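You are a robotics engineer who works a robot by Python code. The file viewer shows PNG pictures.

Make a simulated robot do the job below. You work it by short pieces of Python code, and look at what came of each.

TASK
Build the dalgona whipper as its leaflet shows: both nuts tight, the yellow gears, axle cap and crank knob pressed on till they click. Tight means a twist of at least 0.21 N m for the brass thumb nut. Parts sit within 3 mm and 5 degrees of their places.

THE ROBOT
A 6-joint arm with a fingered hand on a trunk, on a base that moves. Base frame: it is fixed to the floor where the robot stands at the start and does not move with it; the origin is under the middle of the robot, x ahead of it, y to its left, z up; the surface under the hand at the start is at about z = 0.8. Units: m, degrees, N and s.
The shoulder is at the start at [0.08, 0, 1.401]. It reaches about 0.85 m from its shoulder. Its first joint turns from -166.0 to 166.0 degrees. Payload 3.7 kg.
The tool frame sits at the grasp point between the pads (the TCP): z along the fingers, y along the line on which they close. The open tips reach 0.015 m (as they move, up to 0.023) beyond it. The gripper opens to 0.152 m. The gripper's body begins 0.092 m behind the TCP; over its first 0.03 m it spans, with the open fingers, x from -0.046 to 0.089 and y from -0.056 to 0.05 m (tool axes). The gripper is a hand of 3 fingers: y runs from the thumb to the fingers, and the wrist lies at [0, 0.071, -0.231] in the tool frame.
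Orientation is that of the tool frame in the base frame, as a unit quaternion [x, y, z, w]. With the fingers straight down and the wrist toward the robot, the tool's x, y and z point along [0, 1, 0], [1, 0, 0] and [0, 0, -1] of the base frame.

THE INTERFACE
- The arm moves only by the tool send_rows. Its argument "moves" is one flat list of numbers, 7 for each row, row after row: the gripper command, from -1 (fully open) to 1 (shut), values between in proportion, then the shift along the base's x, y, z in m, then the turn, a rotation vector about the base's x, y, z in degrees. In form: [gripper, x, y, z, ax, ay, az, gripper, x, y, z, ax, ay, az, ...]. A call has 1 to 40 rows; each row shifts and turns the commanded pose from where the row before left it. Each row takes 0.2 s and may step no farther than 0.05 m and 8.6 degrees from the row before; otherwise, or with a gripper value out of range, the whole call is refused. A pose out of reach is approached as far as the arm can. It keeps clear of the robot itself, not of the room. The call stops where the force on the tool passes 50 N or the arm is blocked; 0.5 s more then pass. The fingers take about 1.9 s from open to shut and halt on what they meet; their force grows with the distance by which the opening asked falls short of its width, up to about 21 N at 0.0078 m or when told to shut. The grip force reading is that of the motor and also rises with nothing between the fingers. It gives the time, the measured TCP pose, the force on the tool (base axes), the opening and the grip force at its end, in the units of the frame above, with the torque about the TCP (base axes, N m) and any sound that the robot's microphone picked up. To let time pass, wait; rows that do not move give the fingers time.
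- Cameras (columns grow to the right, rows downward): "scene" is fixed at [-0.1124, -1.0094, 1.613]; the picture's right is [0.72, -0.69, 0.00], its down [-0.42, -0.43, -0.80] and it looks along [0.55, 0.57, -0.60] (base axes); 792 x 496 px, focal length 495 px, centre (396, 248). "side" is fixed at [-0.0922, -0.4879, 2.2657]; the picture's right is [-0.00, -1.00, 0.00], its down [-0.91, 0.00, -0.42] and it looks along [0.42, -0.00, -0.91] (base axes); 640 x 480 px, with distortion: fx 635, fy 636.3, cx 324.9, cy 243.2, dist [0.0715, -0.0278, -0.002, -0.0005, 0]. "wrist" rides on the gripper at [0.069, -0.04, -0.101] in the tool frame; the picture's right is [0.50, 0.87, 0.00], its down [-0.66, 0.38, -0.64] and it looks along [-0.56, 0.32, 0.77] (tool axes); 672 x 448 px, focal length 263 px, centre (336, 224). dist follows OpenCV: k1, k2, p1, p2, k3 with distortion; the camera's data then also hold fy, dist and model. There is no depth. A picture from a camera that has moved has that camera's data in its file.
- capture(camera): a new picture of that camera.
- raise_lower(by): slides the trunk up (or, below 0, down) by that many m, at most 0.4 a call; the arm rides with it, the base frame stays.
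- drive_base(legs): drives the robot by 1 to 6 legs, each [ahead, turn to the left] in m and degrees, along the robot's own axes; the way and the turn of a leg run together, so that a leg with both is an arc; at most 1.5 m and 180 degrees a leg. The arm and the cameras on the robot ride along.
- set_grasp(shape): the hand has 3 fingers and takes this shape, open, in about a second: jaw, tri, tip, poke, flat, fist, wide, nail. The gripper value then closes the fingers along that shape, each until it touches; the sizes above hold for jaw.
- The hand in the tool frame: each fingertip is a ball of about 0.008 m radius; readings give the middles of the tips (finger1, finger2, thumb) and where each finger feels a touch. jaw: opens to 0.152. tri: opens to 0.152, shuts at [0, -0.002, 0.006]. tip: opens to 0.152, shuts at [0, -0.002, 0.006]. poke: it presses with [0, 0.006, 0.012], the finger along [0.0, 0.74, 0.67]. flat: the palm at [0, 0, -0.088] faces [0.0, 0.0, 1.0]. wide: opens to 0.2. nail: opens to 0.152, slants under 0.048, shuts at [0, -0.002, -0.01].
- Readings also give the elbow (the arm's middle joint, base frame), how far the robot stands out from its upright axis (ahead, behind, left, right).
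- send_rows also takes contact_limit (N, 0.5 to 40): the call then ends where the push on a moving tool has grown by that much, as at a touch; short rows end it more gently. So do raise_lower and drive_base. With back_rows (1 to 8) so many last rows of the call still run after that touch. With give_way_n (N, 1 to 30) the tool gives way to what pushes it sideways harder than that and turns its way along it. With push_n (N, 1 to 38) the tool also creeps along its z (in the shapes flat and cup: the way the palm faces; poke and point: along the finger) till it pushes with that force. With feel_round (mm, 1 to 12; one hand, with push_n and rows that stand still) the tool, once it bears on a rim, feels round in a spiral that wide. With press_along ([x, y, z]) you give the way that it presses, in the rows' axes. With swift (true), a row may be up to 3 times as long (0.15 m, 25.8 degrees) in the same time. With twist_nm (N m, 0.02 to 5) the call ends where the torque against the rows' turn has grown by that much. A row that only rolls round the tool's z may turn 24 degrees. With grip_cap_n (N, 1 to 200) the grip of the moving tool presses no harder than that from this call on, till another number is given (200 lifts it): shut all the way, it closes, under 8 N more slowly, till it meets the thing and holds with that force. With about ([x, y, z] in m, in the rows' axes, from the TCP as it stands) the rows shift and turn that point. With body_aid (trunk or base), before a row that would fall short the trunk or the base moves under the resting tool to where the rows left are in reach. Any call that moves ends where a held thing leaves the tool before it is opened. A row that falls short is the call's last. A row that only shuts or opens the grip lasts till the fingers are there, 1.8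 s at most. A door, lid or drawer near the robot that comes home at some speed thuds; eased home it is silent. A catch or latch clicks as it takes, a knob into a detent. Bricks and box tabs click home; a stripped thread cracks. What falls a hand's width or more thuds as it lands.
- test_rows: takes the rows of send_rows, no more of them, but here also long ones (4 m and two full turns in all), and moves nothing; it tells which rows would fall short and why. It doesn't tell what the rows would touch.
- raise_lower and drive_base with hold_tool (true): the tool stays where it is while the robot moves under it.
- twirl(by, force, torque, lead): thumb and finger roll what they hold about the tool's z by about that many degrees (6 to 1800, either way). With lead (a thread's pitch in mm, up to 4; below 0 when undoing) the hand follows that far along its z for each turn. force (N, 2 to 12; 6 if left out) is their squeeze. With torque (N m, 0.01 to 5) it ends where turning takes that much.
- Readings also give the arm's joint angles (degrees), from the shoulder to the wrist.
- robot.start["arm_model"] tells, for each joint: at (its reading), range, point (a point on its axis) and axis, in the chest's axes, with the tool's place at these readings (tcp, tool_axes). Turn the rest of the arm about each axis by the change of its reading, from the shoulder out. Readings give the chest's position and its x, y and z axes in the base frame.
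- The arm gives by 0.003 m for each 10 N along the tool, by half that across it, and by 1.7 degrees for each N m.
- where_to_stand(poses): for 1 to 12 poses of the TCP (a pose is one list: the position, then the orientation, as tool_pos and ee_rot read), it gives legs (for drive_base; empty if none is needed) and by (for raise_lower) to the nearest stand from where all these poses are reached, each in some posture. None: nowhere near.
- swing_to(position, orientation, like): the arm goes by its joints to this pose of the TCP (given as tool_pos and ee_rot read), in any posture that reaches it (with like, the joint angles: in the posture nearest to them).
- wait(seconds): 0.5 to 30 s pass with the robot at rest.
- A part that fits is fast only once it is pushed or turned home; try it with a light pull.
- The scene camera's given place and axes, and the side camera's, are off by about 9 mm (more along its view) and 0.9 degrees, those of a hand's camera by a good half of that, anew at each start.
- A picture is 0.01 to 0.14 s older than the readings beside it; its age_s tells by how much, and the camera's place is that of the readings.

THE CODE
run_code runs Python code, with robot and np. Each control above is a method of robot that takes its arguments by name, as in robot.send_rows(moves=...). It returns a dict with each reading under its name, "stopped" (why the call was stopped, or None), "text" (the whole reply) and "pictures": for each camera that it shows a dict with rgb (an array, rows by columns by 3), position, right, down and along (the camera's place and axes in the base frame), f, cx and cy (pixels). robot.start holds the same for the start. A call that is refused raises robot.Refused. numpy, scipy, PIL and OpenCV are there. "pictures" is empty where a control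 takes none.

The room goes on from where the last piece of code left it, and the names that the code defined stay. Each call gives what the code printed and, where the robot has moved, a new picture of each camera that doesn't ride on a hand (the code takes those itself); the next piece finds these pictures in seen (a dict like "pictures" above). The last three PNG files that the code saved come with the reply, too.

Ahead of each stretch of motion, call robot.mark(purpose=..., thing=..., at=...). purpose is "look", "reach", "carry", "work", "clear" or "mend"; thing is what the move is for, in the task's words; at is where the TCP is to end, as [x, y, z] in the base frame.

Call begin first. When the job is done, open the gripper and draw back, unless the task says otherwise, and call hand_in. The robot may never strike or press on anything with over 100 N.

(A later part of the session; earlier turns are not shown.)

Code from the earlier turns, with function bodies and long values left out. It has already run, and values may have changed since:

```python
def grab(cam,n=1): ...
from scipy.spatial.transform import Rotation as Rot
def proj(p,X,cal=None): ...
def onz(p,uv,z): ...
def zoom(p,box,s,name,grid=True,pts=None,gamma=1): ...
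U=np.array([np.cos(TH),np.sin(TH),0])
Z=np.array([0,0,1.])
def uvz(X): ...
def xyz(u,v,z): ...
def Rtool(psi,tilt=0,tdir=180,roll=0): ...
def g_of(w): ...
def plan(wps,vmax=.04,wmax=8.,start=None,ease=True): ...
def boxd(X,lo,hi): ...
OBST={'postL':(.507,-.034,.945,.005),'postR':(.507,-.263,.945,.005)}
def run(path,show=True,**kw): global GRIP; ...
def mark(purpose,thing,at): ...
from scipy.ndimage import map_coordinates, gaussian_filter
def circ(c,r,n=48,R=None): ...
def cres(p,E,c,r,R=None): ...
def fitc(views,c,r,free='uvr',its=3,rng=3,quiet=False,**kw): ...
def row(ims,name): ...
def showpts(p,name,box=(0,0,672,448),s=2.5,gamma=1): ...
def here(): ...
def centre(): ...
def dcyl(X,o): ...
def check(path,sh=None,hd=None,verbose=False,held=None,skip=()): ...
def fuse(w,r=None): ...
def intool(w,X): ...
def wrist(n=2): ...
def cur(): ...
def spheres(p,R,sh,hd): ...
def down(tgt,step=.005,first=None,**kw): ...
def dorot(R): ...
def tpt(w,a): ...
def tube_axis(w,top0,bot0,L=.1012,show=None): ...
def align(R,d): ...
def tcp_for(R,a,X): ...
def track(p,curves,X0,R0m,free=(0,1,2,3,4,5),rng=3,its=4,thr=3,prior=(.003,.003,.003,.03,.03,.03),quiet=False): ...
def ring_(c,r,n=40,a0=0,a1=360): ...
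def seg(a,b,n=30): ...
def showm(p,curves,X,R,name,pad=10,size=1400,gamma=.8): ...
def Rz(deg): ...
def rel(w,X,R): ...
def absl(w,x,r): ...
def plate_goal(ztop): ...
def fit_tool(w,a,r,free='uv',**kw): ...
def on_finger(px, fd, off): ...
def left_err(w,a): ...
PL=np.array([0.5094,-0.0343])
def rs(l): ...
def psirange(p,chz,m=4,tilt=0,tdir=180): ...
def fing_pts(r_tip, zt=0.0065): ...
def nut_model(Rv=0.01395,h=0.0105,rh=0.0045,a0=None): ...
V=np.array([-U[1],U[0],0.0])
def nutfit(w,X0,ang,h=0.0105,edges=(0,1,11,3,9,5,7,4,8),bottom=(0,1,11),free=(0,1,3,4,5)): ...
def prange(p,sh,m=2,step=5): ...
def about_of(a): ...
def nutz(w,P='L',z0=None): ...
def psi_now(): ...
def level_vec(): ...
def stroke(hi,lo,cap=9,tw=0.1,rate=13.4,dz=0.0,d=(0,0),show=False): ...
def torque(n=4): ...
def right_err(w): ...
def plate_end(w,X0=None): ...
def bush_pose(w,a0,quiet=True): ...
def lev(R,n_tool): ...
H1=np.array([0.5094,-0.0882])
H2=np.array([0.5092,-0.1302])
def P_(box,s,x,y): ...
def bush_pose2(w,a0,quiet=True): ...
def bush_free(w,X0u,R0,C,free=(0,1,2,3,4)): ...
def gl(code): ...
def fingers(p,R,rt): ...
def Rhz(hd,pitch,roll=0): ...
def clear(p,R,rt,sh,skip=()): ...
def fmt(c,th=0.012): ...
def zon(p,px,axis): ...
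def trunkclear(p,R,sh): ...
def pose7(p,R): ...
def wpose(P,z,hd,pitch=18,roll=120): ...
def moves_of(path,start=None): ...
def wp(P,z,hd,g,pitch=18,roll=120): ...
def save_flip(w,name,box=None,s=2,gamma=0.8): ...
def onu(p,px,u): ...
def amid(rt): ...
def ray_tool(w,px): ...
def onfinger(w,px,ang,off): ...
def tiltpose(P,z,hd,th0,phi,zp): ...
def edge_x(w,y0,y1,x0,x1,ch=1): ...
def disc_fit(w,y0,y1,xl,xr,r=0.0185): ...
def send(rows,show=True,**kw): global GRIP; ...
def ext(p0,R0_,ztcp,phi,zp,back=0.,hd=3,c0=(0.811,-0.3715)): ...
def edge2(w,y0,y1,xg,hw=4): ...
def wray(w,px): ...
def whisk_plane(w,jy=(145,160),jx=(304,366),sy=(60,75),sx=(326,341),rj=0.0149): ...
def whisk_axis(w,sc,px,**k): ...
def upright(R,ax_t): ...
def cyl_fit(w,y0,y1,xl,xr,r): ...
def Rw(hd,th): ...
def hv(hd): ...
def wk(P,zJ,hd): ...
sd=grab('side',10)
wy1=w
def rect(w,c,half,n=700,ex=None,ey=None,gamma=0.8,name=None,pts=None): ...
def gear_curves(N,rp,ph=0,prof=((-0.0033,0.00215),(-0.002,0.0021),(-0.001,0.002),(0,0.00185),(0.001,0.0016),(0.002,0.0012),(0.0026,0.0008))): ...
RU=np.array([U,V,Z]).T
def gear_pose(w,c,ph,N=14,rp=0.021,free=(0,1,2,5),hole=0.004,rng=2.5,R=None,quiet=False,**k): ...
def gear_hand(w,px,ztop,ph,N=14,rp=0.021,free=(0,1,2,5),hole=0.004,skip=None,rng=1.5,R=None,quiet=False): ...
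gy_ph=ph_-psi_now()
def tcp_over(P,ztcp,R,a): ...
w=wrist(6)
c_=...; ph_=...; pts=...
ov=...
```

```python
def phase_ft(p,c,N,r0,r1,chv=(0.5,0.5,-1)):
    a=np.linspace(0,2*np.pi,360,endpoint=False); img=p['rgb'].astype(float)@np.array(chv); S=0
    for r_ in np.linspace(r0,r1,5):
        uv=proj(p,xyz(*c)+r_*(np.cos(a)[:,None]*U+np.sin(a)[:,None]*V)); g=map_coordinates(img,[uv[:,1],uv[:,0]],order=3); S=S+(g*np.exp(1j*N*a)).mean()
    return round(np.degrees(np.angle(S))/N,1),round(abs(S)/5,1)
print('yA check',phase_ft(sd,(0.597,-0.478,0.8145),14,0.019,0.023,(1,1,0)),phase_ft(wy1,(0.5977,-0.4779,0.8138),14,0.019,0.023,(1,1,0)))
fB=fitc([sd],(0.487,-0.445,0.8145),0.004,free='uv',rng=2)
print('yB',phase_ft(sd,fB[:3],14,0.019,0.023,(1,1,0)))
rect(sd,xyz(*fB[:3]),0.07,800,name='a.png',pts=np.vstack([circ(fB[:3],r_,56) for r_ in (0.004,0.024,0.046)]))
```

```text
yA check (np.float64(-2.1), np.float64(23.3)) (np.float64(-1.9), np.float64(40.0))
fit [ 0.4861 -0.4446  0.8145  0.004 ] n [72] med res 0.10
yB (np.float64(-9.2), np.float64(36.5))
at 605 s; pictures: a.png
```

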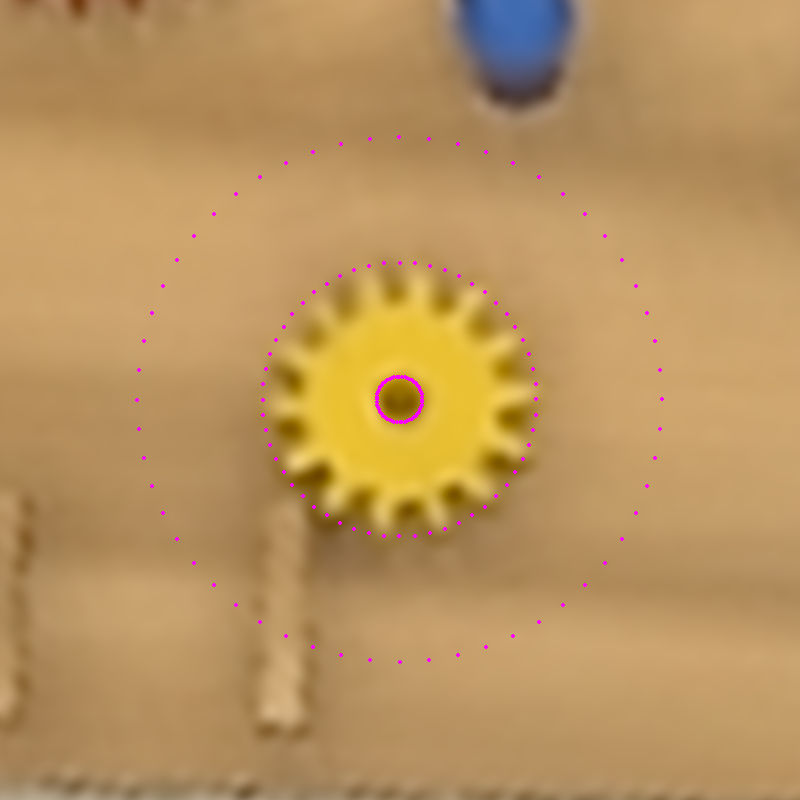

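```python
OBST.pop('yB'); OBST['g2']=(H2[0],H2[1],0.95,0.024)
yB=(0.4865,-0.4446)
h0=here()
mark('clear','yellow gear',h0+np.array([0,0,0.03]))
r=send([(None,(0,0,0.004)),(g_of(0.05),(0,0,0.003)),(None,(0,0,0.008))])
print(r['stopped'])
h0=here()
wps=[((h0[0],h0[1]-0.003,0.995),Rtool(170),g_of(0.054)),((0.505,-0.28,1.0),Rtool(142),g_of(0.06)),((0.489,-0.425,0.92),Rtool(126),g_of(0.06)),((yB[0],yB[1],0.846),Rtool(125),g_of(0.06))]
path=plan(wps,vmax=.04); check(path)
t_=robot.test_rows(moves=moves_of(path))['text']; print(t_)
assert 'every row' in t_
mark('reach','yellow gear',wps[-1][0])
r=run(path)
w=wrist(6); print(here()); wy5=w
c_,ph_,R_,pts=gear_hand(w,(yB[0],yB[1],0.8142),None,-9.2,rng=2); print(c_,ph_)
zoom(w,(260,110,420,250),6,'b.png',gamma=0.8,pts=proj(w,pts))
sc=grab('scene',8); zoom(sc,(325,212,385,272),14,'a.png',gamma=0.7)
```

```text
t 605.6 stop None | uvz [ 0.5077 -0.131   0.9665] psi 171.3 zaxis [-0.002  0.001 -1.   ] F [-0.   0.1 -0.5] T [-0.015 -0.016 -0.03 ] w 0.0508 gf 0.0 q [-84.1, -3.5, 0.0, 123.0, -26.0, -88.1, -143.7] ch 1.442
    fingertips: [[0.0284, 0.017, 0.0055], [-0.0279, 0.017, 0.0066], [0.0007, -0.034, 0.0066]]
    joints allow a turn about the tool's z of: [50.0, -20.0]
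None
rows 12 min shelf,table,obst,margin [ 0.129  0.084  0.019 13.476] {'knob': 0.019} max dq [9. 2. 0. 9. 3. 8. 3.] end q [ -22.   -8.    0.  100.  -20.  -58. -148.]
every row is in reach
fingertips at the last pose, as now bent (base frame): [[0.267, -0.578, 0.841], [0.323, -0.564, 0.841], [0.308, -0.62, 0.841]]
t 608.4 stop None | uvz [ 0.4846 -0.4469  0.8483] psi 125.2 zaxis [-0.003 -0.004 -1.   ] F [ 0.2 -0.2 -0.3] T [-0.028 -0.011  0.   ] w 0.0594 gf 0.0 q [-21.2, -7.5, 0.0, 100.6, -19.7, -57.6, -148.7] ch 1.442
    fingertips: [[0.033, 0.0189, 0.0049], [-0.0332, 0.0188, 0.0075], [-0.0002, -0.0379, 0.006]]
    joints allow a turn about the tool's z of: [100.0, -10.0]
[ 0.4852 -0.4469  0.8477]
track n [282] / 282 med 0.10 d [-0.9  1.4  1.1  0.   0.  -0.3]
[ 0.4851 -0.4436  0.8153] -9.217137134908498
at 608 s; pictures: scene, side, b.png, a.png
```

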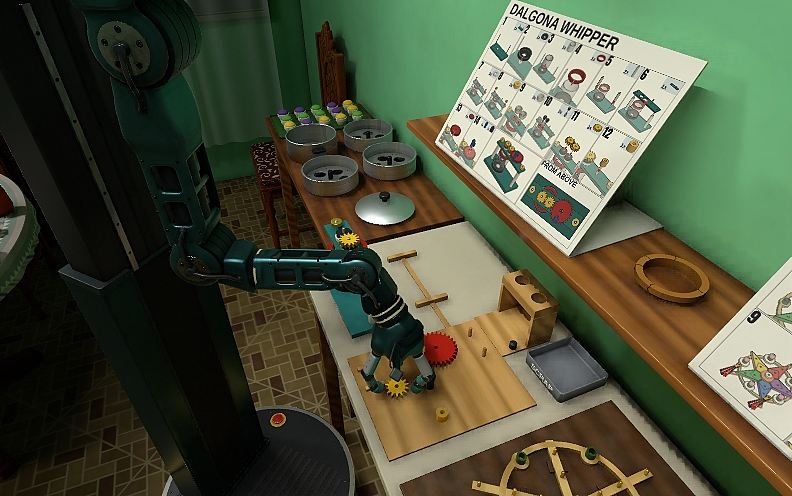

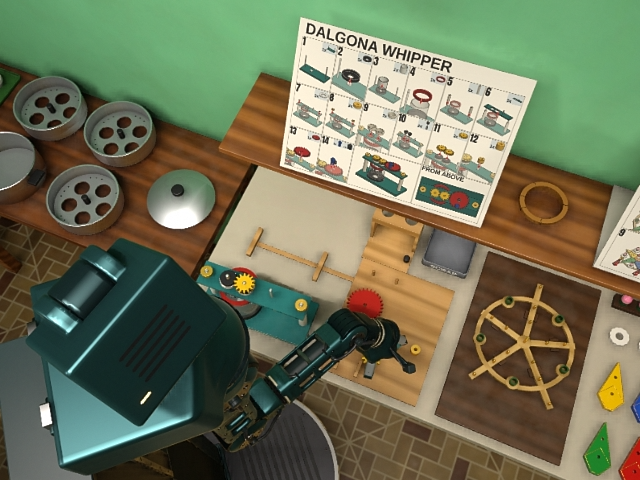

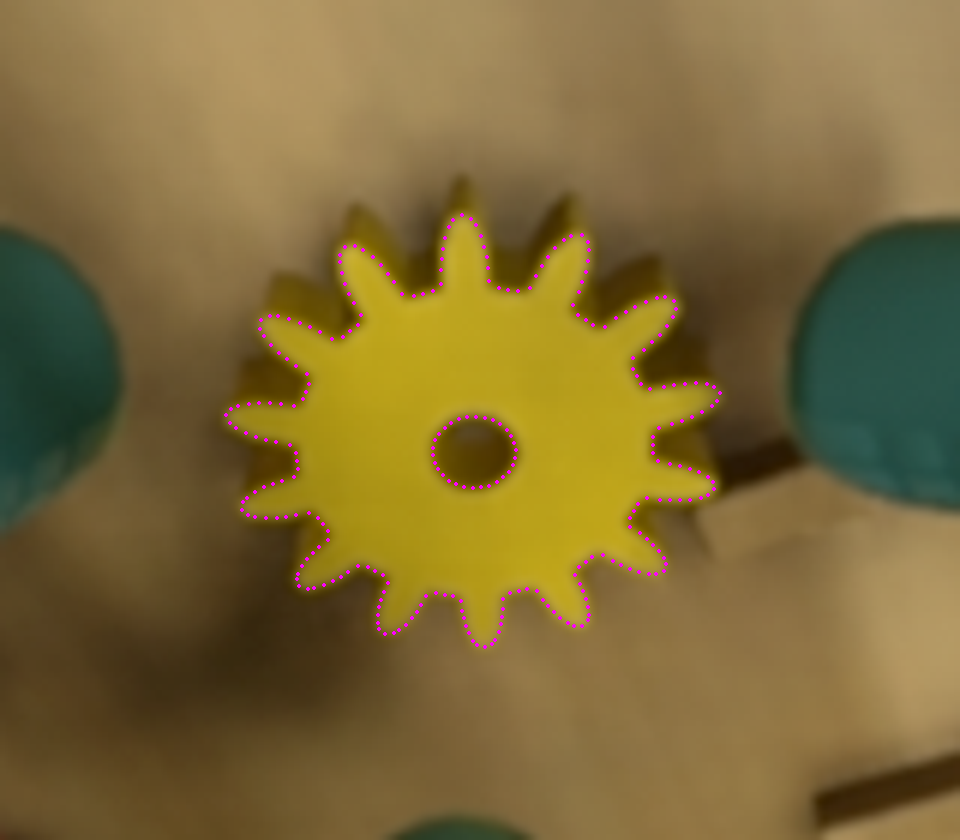

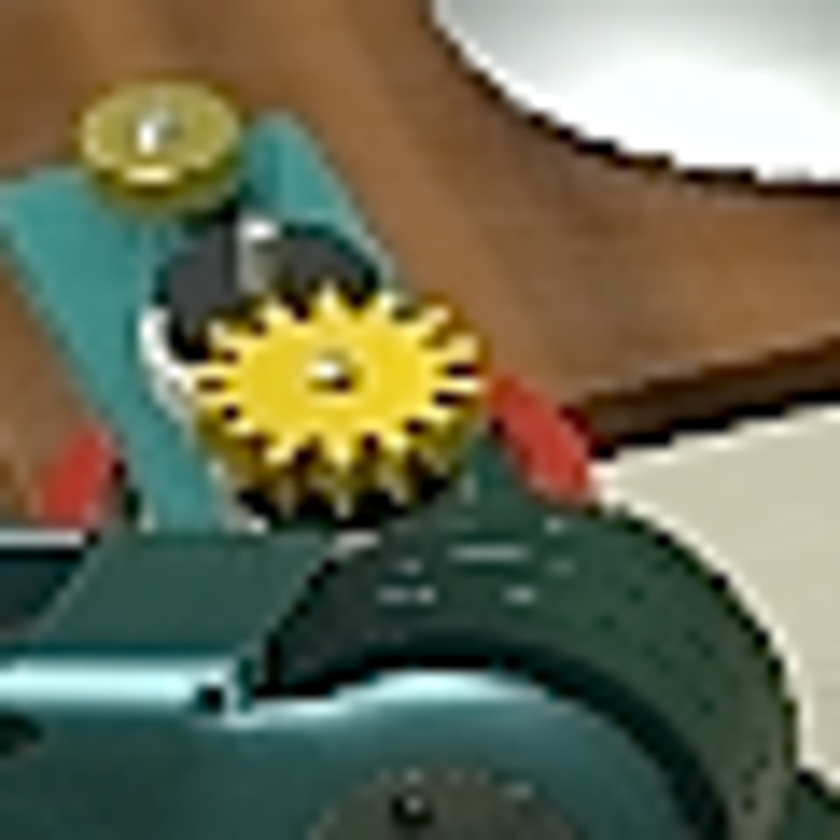

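```python
cB=c_.copy()
sd=grab('side',10); sc=grab('scene',10)
f1=fitc([sd],(H2[0],H2[1],0.95),0.004,free='uv',rng=2)
print('g1 phase',phase_ft(sd,(H2[0],H2[1],0.95),14,0.019,0.023,(1,1,-1)))
best=[]
for z_ in np.arange(0.944,0.957,0.001):
    best.append((round(z_,3),phase_ft(sc,(H2[0],H2[1],z_),14,0.019,0.023,(1,1,-1))))
print(best)
cs=gear_curves(14,0.021)
ph1=phase_ft(sd,(H2[0],H2[1],0.95),14,0.019,0.023,(1,1,-1))[0]
X,R_=track([sc,sd],cs,xyz(H2[0],H2[1],0.95),Rot.from_rotvec(Z*np.radians(ph1)).as_matrix()@RU,free=(0,1,2,5),rng=1.5); print(uvz(X))
rect(sd,xyz(H2[0],H2[1]+0.01,0.95),0.05,700,name='a.png',pts=np.vstack(cs)@R_.T+X)
```

```text
fit [ 0.5083 -0.1309  0.95    0.004 ] n [72] med res 0.13
g1 phase (np.float64(-3.9), np.float64(39.6))
[(np.float64(0.944), (np.float64(-6.3), np.float64(16.8))), (np.float64(0.945), (np.float64(-8.5), np.float64(12.7))), (np.float64(0.946), (np.float64(11.9), np.float64(14.1))), (np.float64(0.947), (np.float64(9.8), np.float64(22.4))), (np.float64(0.948), (np.float64(9.2), np.float64(15.5))), (np.float64(0.949), (np.float64(-3.8), np.float64(9.9))), (np.float64(0.95), (np.float64(-4.0), np.float64(40.6))), (np.float64(0.951), (np.float64(-4.1), np.float64(56.7))), (np.float64(0.952), (np.float64(-4.3), np.float64(47.1))), (np.float64(0.953), (np.float64(-4.7), np.float64(18.6))), (np.float64(0.954), (np.float64(9.5), np.float64(9.4))), (np.float64(0.955), (np.float64(8.8), np.float64(18.8))), (np.float64(0.956), (np.float64(8.6), np.float64(9.3))), (np.float64(0.957), (np.float64(-4.1), np.float64(6.1)))]
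track n [241, 245] / 252 med 0.20 d [-0.9  0.7  1.1  0.   0.  -2.4]
[ 0.5082 -0.1298  0.9511]
at 608 s; pictures: a.png
```

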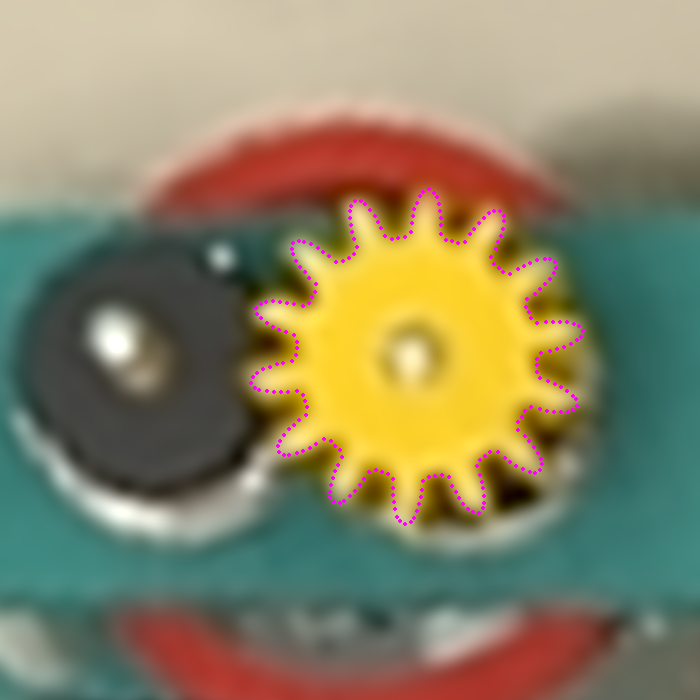

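```python
w=wy5
R0_=Rot.from_rotvec(Z*np.radians(-9.217)).as_matrix()@RU
cs=gear_curves(14,0.021); cam=np.array(w['position']); Xg=xyz(*cB)
near=[c for i,c in enumerate(cs) if i%2==0 and (c[len(c)//2]@R0_.T)@(cam-Xg)>0.001]
near=[c[4:-4] for c in near]
X,R_=track(w,near,Xg-0.008*Z,R0_,free=(2,),rng=1.5,thr=1.5); print('thick',(Xg-X)[2])
sp=fitc([wy1,sd],(0.537,-0.534,0.824),0.0125,free='uvzr',rng=3)
spi=fitc([wy1,sd],sp[:3],0.0045,free='uvzr',rng=2)
zoom(wy1,(170,0,270,100),9,'a.png',gamma=0.8,pts=proj(wy1,np.vstack([circ(sp[:3],sp[3],40),circ(spi[:3],spi[3],20),circ((sp[0],sp[1],0.8066),sp[3],40),circ((sp[0],sp[1],0.8066),spi[3],20)])))
save_flip(wy5,'b.png',None,2)
```

```text
track n [35] / 35 med 0.19 d [ 0.   0.  -1.2  0.   0.   0. ]
thick 0.009199981787141098
fit [ 0.5354 -0.5339  0.8207  0.011 ] n [72, 61] med res 0.21
fit [ 0.5357 -0.5345  0.8195  0.0043] n [72, 72] med res 0.18
at 608 s; pictures: a.png, b.png
```

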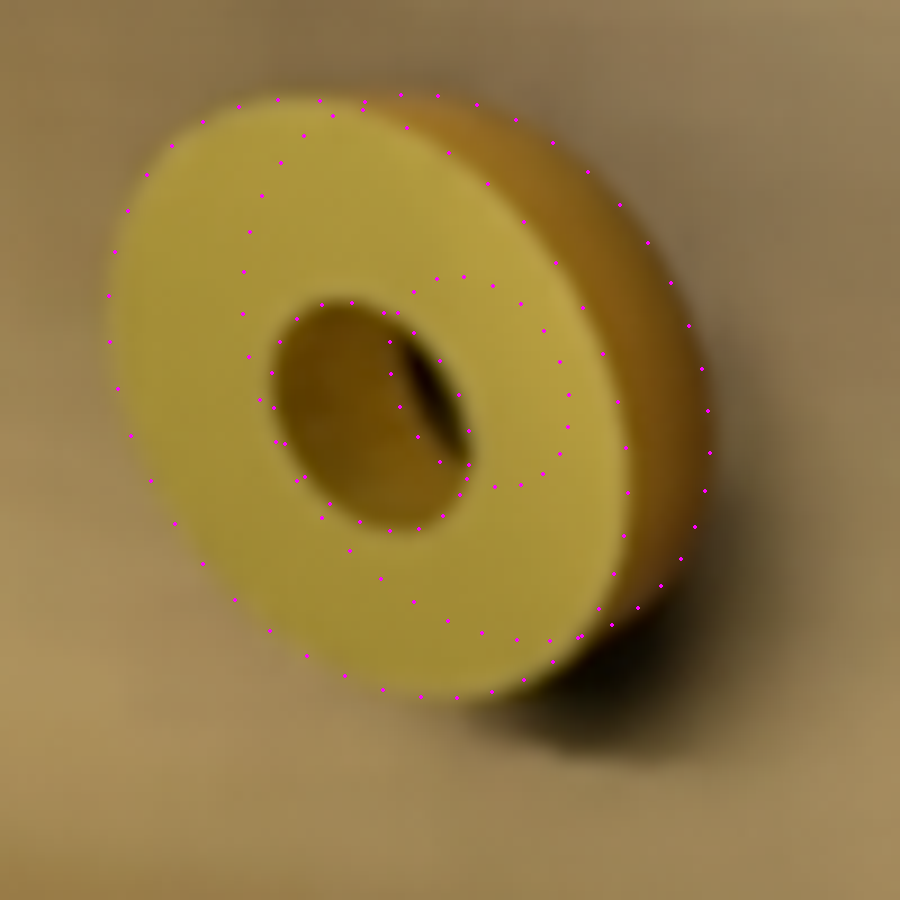

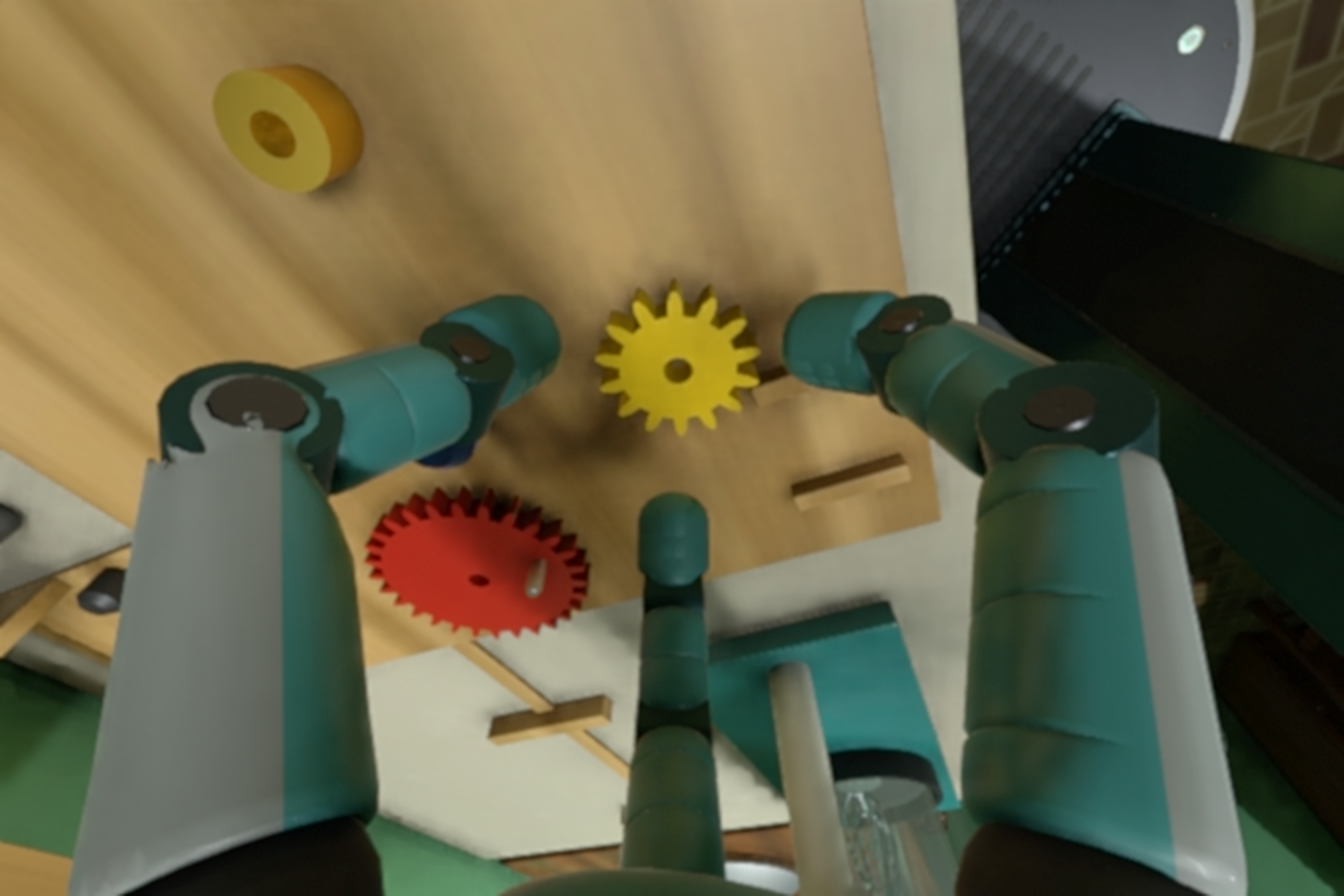

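```python
h0=here(); d=np.array([0.4854,-0.4440])-h0[:2]
mark('reach','yellow gear',(0.4854,-0.444,0.8215))
r=send([(None,(d[0]*.6,d[1]*.6,-0.005)),(None,(d[0]*.4,d[1]*.4,-0.005))]+[(None,(0,0,-0.005))]*2+[(None,(0,0,-0.003))]*3,contact_limit=3)
assert here()[2]<0.8235
r=send([(1,(0,0,0)),(None,(0,0,0))],grip_cap_n=10)
mark('carry','yellow gear',(H1[0],H1[1],0.977))
r=send([(None,(0,0,0.004)),(None,(0,0,0.008)),(None,(0,0,0.012))])
w=wrist(6); print(here()); wy6=w
zoom(w,(270,140,400,260),7,'b.png',gamma=0.8)
```

```text
t 610.4 stop stopped in row 7: the force on the tool changed by as much as was asked; the commanded pose now lies on the row's line, as far along as the tool got | uvz [ 0.4872 -0.4433  0.8229] psi 125.2 zaxis [-0.003 -0.004 -1.   ] F [-0.  -0.5  0.5] T [ 0.029 -0.021 -0.02 ] w 0.0597 gf 0.1 q [-22.0, -7.1, 0.0, 94.6, -21.6, -52.6, -145.4] ch 1.442
    fingertips: [[0.033, 0.0189, 0.0049], [-0.0329, 0.0194, 0.0062], [-0.0002, -0.0379, 0.006]]
    touch: [-, [-0.0312, 0.019, 0.0162], -]
    joints allow a turn about the tool's z of: [110.0, -10.0]
    stopped in row 7: the force on the tool changed by as much as was asked; the commanded pose now lies on the row's line, as far along as the tool got
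t 611.9 stop None | uvz [ 0.4871 -0.4432  0.8228] psi 125.2 zaxis [-0.002 -0.005 -1.   ] F [0.2 0.5 0.3] T [ 0.026 -0.012 -0.02 ] w 0.0418 gf 10.3 q [-22.1, -7.1, 0.0, 94.6, -21.7, -52.6, -145.3] ch 1.442
    mean force: [0.12, 0.04, 0.58]
    fingertips: [[0.0242, 0.014, 0.0049], [-0.0232, 0.0131, 0.0047], [0.0003, -0.0274, 0.0053]]
    touch: [[0.0211, 0.0131, 0.0078], [-0.0178, 0.0108, 0.0073], [0.0001, -0.0238, 0.0084]]
    joints allow a turn about the tool's z of: [110.0, -10.0]
t 612.9 stop None | uvz [ 0.4854 -0.4422  0.8465] psi 125.2 zaxis [-0.002 -0.005 -1.   ] F [-0.6  0.8  0.1] T [-0.018 -0.039  0.   ] w 0.0416 gf 10.2 q [-22.1, -7.9, 0.0, 100.6, -20.4, -57.5, -147.6] ch 1.442
    fingertips: [[0.0238, 0.0144, 0.0059], [-0.0232, 0.0131, 0.0047], [0.0003, -0.0274, 0.0053]]
    touch: [[0.0204, 0.0135, 0.0086], [-0.0178, 0.0103, 0.0064], [0.0001, -0.0233, 0.0082]]
    joints allow a turn about the tool's z of: [100.0, -10.0]
[ 0.4859 -0.4418  0.8461]
at 613 s; pictures: scene, side, b.png
```

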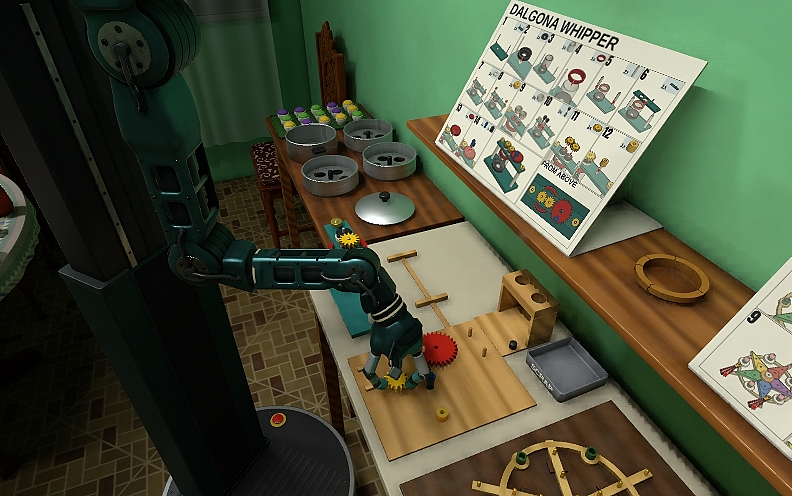

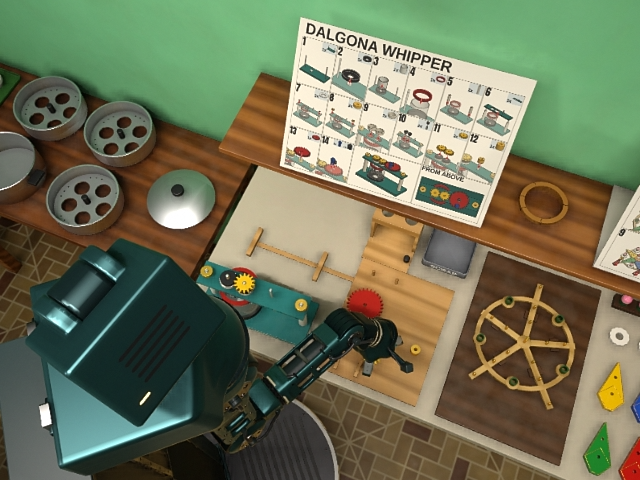

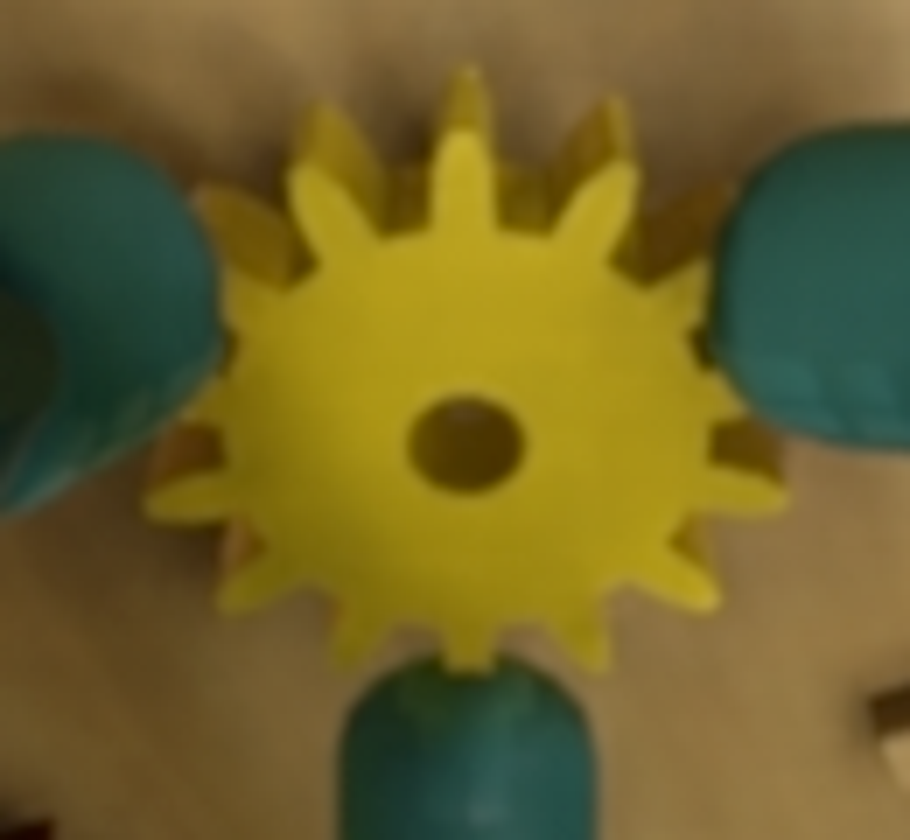

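```python
c_,ph_,R_,pts=gear_hand(w,(270+466/7-.5,140+444/7-.5),here()[2]-0.0078,-11); print(c_,ph_,intool(w,c_))
gy_t=intool(w,c_); gy_ph=ph_-psi_now()
per=360/14; phi1=-4.0; phi2=per/2-phi1
psiP=150+((phi2-gy_ph-150+per/2)%per-per/2); print('psi place',psiP)
assert abs(psiP-150)<6
Rp=Rtool(psiP); hov=tcp_over((H1[0]+0.0002,H1[1]),0.978,Rp,gy_t); h0=here()
wps=[((h0[0]+0.003,h0[1]+0.02,0.92),Rtool(126),None),((0.505,-0.29,1.0),Rtool(140),None),((0.509,-0.125,1.0),Rtool(psiP-1),None),(hov,Rp,None)]
path=plan(wps,vmax=.04); check(path)
t_=robot.test_rows(moves=moves_of(path))['text']; print(t_)
assert 'every row' in t_
mark('carry','yellow gear',hov)
r=run(path)
w=wrist(6); print(here()); wy7=w
save_flip(w,'b.png',(220,50,460,280),4,0.8)
```

```text
track n [207] / 207 med 0.19 d [-0.   0.   0.2  0.   0.  -7.3]
[ 0.4852 -0.4433  0.8385] -11.420526791534705 [ 0.0014 -0.0008  0.0076]
psi place 153.51369060500465
rows 13 min shelf,table,obst,margin [ 0.128  0.103  0.016 11.228] {'st1': 0.02, 'g2': 0.016} max dq [8. 3. 0. 8. 3. 8. 4.] end q [ -93.    5.    0.  116.  -38. -102. -124.]
every row is in reach
fingertips at the last pose, as now bent (base frame): [[0.42, -0.267, 0.972], [0.455, -0.235, 0.973], [0.466, -0.281, 0.972]]
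t 616.0 stop None | uvz [ 0.5115 -0.0875  0.9768] psi 153.1 zaxis [-0.001 -0.001 -1.   ] F [-1.3 -0.  -0.6] T [ 0.004 -0.009  0.04 ] w 0.0411 gf 9.8 q [-93.1, 4.9, 0.0, 115.5, -38.1, -101.4, -124.4] ch 1.442
    fingertips: [[0.0239, 0.0142, 0.0055], [-0.0232, 0.0131, 0.0047], [0.0002, -0.0265, 0.0055]]
    touch: [[0.0195, 0.0132, 0.0078], [-0.0186, 0.0101, 0.0068], [-0.0002, -0.0239, 0.0087]]
    joints allow a turn about the tool's z of: [20.0, -50.0]
[ 0.5117 -0.088   0.9764]
at 616 s; pictures: scene, side, b.png
```

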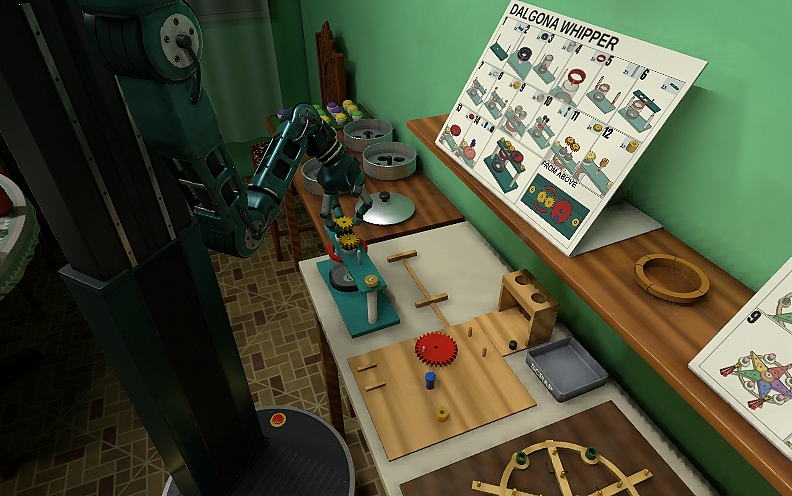

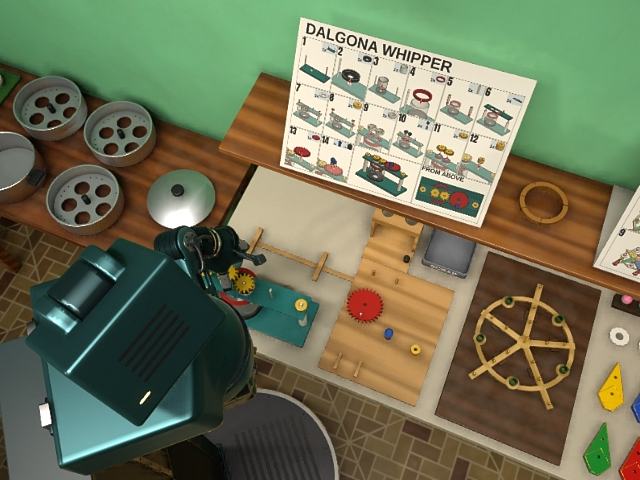

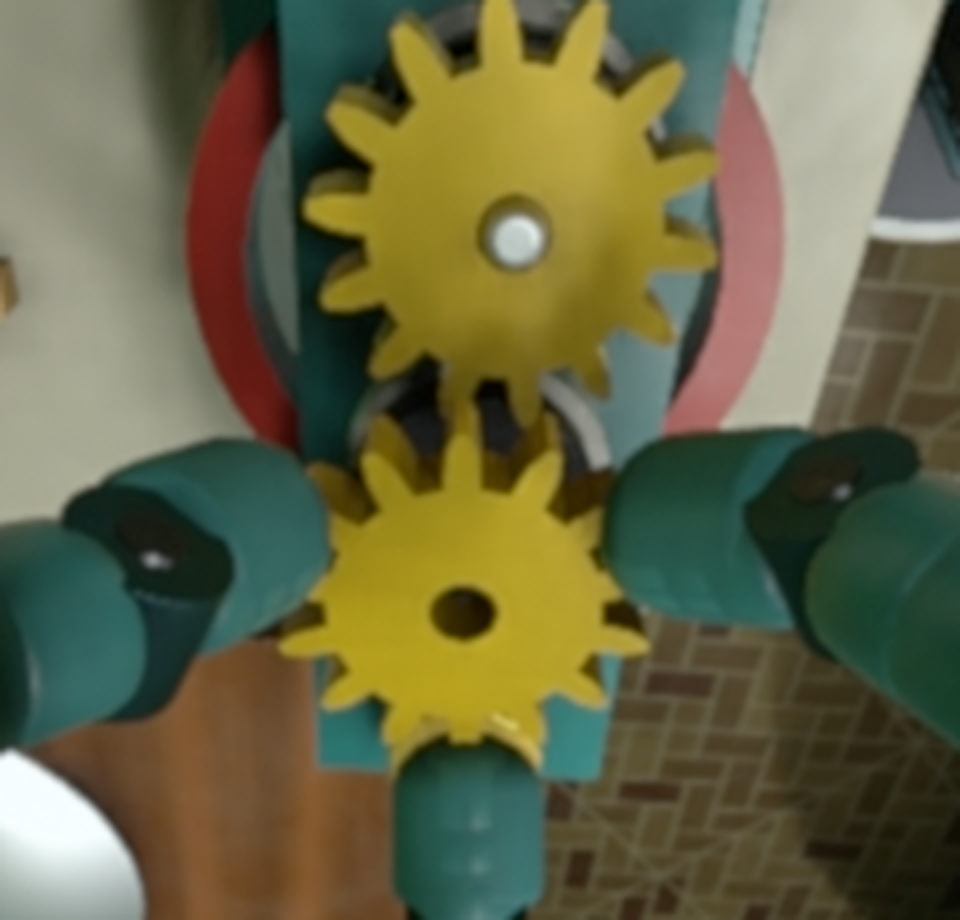

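```python
c_,ph_,R_,pts=gear_hand(w,(220+464/4-.5,50+613/4-.5),tpt(w,gy_t)[2],psi_now()+gy_ph); print(c_,ph_,intool(w,c_))
cg=c_.copy(); phg=ph_
c1,ph1,R1,pts1=gear_hand(w,(220+514/4-.5,50+233/4-.5),0.9495,-4,hole=None,rng=2); print(c1,ph1)
c1b,ph1b,R1b,_=gear_hand(w,c1,None,ph1,hole=None,free=(0,1,2,3,4,5)); print(c1b,uvz(R1b[:,2]))
# two-view
X,R_=track([wy7,sd,sc],gear_curves(14,0.021),xyz(*c1),R1,free=(0,1,2,5),rng=1.5); print(uvz(X))
bu=fitc([w],(H1[0],H1[1],0.9325),0.0207,free='uv',arc=(270,75),rng=2)
ov=np.vstack([circ((*H1,0.9395),0.0185,48),circ((*H1,0.9325),0.0207,48),circ((*PL[:2],0.9375),0.014,24)])
zoom(w,(270,45,410,260),5,'b.png',gamma=0.6,pts=proj(w,np.vstack([pts,pts1,ov])))
```

```text
track n [141] / 141 med 0.10 d [-0.  -0.2  0.5  0.   0.  -5.6]
[ 0.5122 -0.0901  0.9693] 16.15154159590982 [ 0.0016 -0.0014  0.0071]
track n [63] / 63 med 0.12 d [ 0.   0.5 -0.7  0.   0.  -3.5]
[ 0.5083 -0.1291  0.9488] -4.198969567242017
track n [78] / 78 med 0.19 d [ 0.  -0.   0.   1.7  0.5  3.8]
[ 0.5083 -0.1291  0.9488] [ 0.001  -0.0014  1.    ]
track n [252, 244, 243] / 252 med 0.20 d [-0.  -0.4  1.2  0.   0.   5.8]
[ 0.5084 -0.1294  0.95  ]
fit [ 0.5107 -0.088   0.9325  0.0207] n [23] med res 0.32
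at 616 s; pictures: b.png
```

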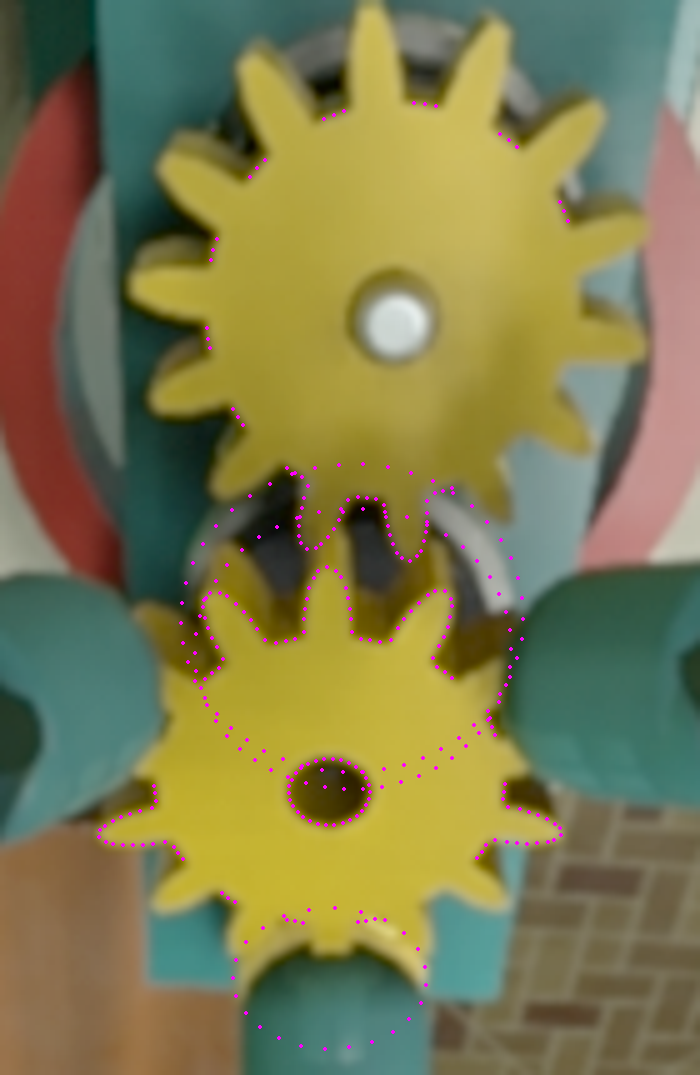

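```python
mark('carry','yellow gear',here()+np.array([-0.002,0.0017,-0.017]))
r=send([(None,(-0.0014,0.0012,-0.002),(0,0,-2.5)),(None,(-0.0006,0.0005,-0.002),(0,0,-1.5))]+[(None,(0,0,-0.003))]*6,contact_limit=4)
w=wrist(6); print(here())
zoom(w,(260,60,420,280),4.5,'b.png',gamma=0.6)
```

```text
t 617.6 stop stopped in row 6: the force on the tool changed by as much as was asked; the commanded pose now lies on the row's line, as far along as the tool got | uvz [ 0.5088 -0.0847  0.9686] psi 149.3 zaxis [ 0.  0. -1.] F [ 0.6 -1.1  1.4] T [ 0.033 -0.03   0.03 ] w 0.0415 gf 9.8 q [-94.0, 5.0, 0.0, 113.6, -39.4, -102.6, -119.9] ch 1.442
    fingertips: [[0.0222, 0.0145, 0.0048], [-0.0232, 0.0131, 0.0047], [0.0002, -0.0265, 0.0055]]
    touch: [[0.0206, 0.0126, 0.0075], [-0.018, 0.0099, 0.0067], [0.0007, -0.0234, 0.0076]]
    joints allow a turn about the tool's z of: [20.0, -50.0]
    stopped in row 6: the force on the tool changed by as much as was asked; the commanded pose now lies on the row's line, as far along as the tool got
[ 0.5081 -0.0856  0.9689]
at 618 s; pictures: scene, side, b.png
```

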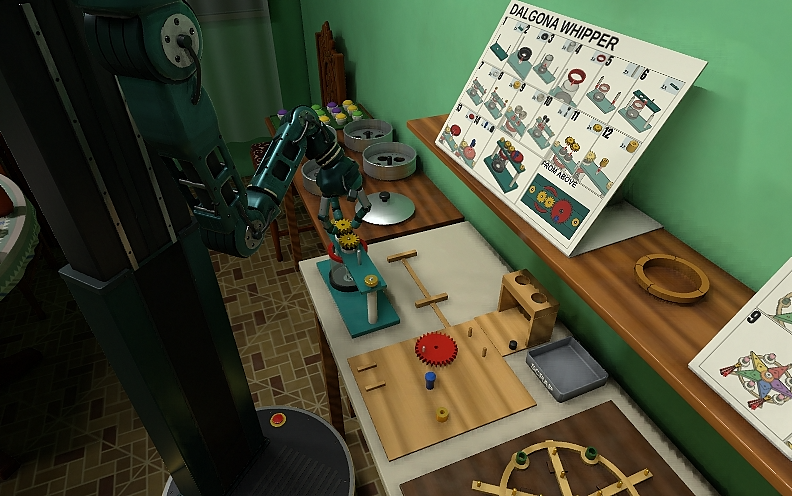

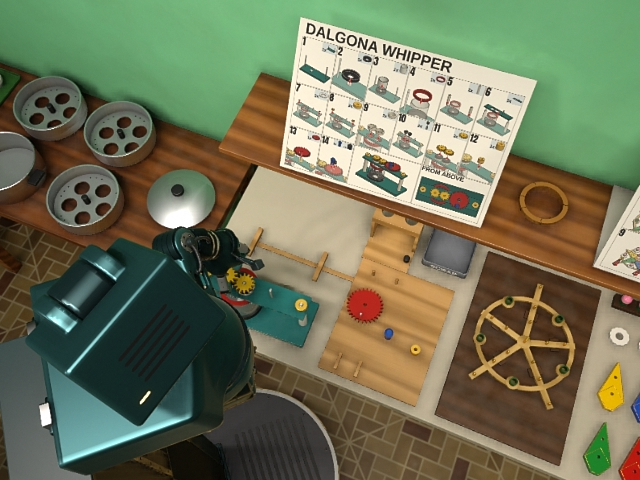

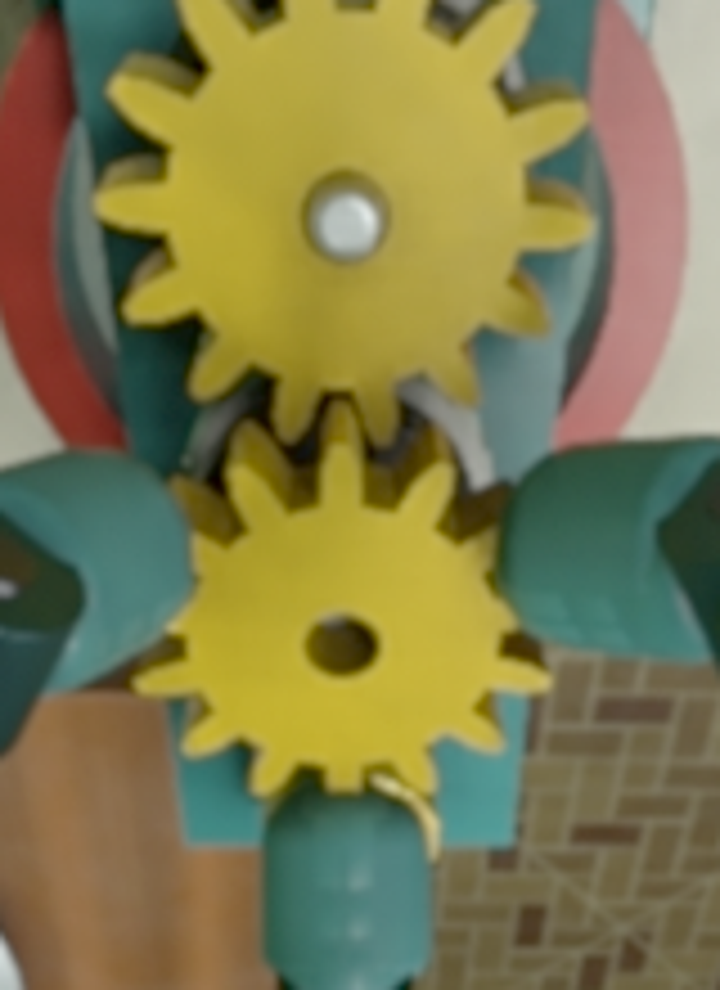

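```python
c_,ph_,R_,pts=gear_hand(w,(260+343/4.5-.5,60+646/4.5-.5),tpt(w,gy_t)[2],psi_now()+gy_ph); print(c_,ph_,intool(w,c_))
r=send([(None,(0.0007,-0.0005,0)),(None,(0.0006,-0.0004,0))]+[(None,(0,0,0))]*4,push_n=3.5)
w=wrist(6); print(here())
zoom(w,(260,60,420,280),4.5,'b.png',gamma=0.6)
```

```text
track n [123] / 123 med 0.12 d [-0.2 -0.6  1.   0.   0.  -4.1]
[ 0.5083 -0.0879  0.9623] 12.401912569006779 [ 0.0018 -0.0014  0.0066]
t 619.3 stop None | uvz [ 0.5076 -0.0861  0.967 ] psi 149.3 zaxis [ 0.  0. -1.] F [ 0.3 -0.8  0.7] T [ 0.011 -0.028  0.02 ] w 0.0417 gf 9.8 q [-93.8, 4.9, 0.0, 113.2, -39.3, -102.1, -119.6] ch 1.442
    mean force: [-0.5, 0.4, 2.36]
    fingertips: [[0.023, 0.0135, 0.0052], [-0.0232, 0.0131, 0.0047], [0.0002, -0.0265, 0.0055]]
    touch: [[0.0198, 0.0119, 0.008], [-0.0179, 0.0101, 0.0066], [-0.0006, -0.0243, 0.0069]]
    joints allow a turn about the tool's z of: [20.0, -50.0]
[ 0.5082 -0.0859  0.9672]
at 619 s; pictures: scene, side, b.png
```

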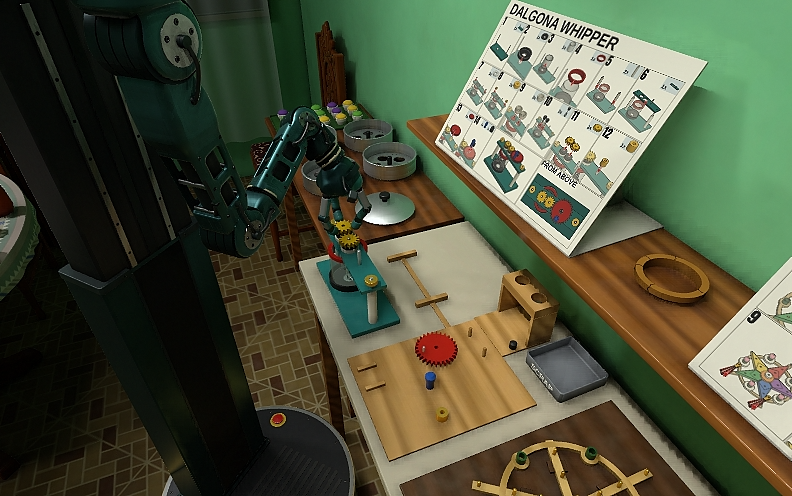

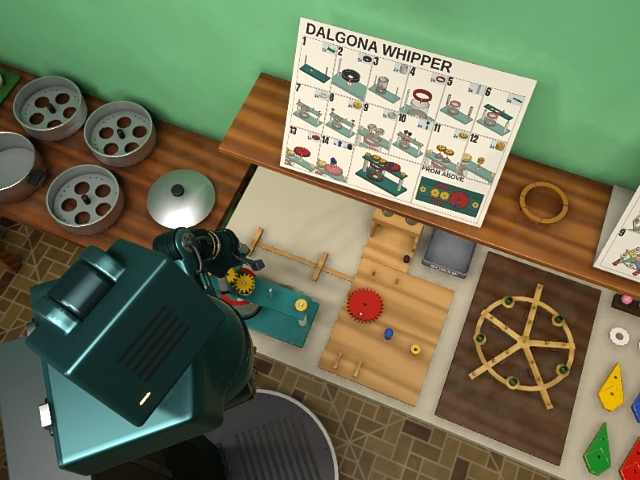

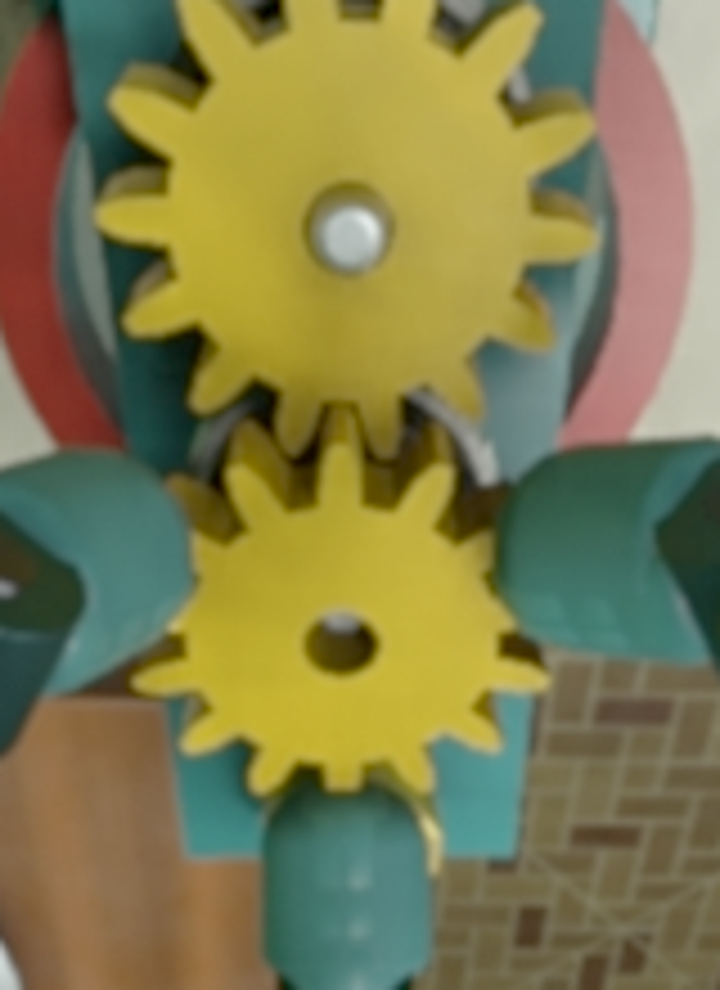

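```python
r=send([(None,(0.0003,0,-0.0025))]+[(None,(0,0,-0.0025))]*4,contact_limit=5)
w=wrist(6); print(here())
zoom(w,(260,60,420,280),4.5,'b.png',gamma=0.6)
```

```text
t 621.1 stop stopped in row 5: the force on the tool changed by as much as was asked; the commanded pose now lies on the row's line, as far along as the tool got | uvz [ 0.5098 -0.0863  0.9576] psi 149.3 zaxis [ 0.  0. -1.] F [-0.5  0.4  0.1] T [-0.047 -0.018  0.04 ] w 0.0413 gf 10.2 q [-93.7, 4.4, 0.0, 111.5, -39.0, -100.3, -118.3] ch 1.442
    fingertips: [[0.023, 0.0135, 0.0052], [-0.0232, 0.0131, 0.0047], [0.0002, -0.0265, 0.0055]]
    touch: [[0.0201, 0.0118, 0.0077], [-0.0176, 0.0101, 0.0074], [-0.0002, -0.0236, 0.007]]
    joints allow a turn about the tool's z of: [20.0, -50.0]
    heard: snap
    stopped in row 5: the force on the tool changed by as much as was asked; the commanded pose now lies on the row's line, as far along as the tool got
[ 0.51   -0.0863  0.9566]
at 621 s; pictures: scene, side, b.png
```

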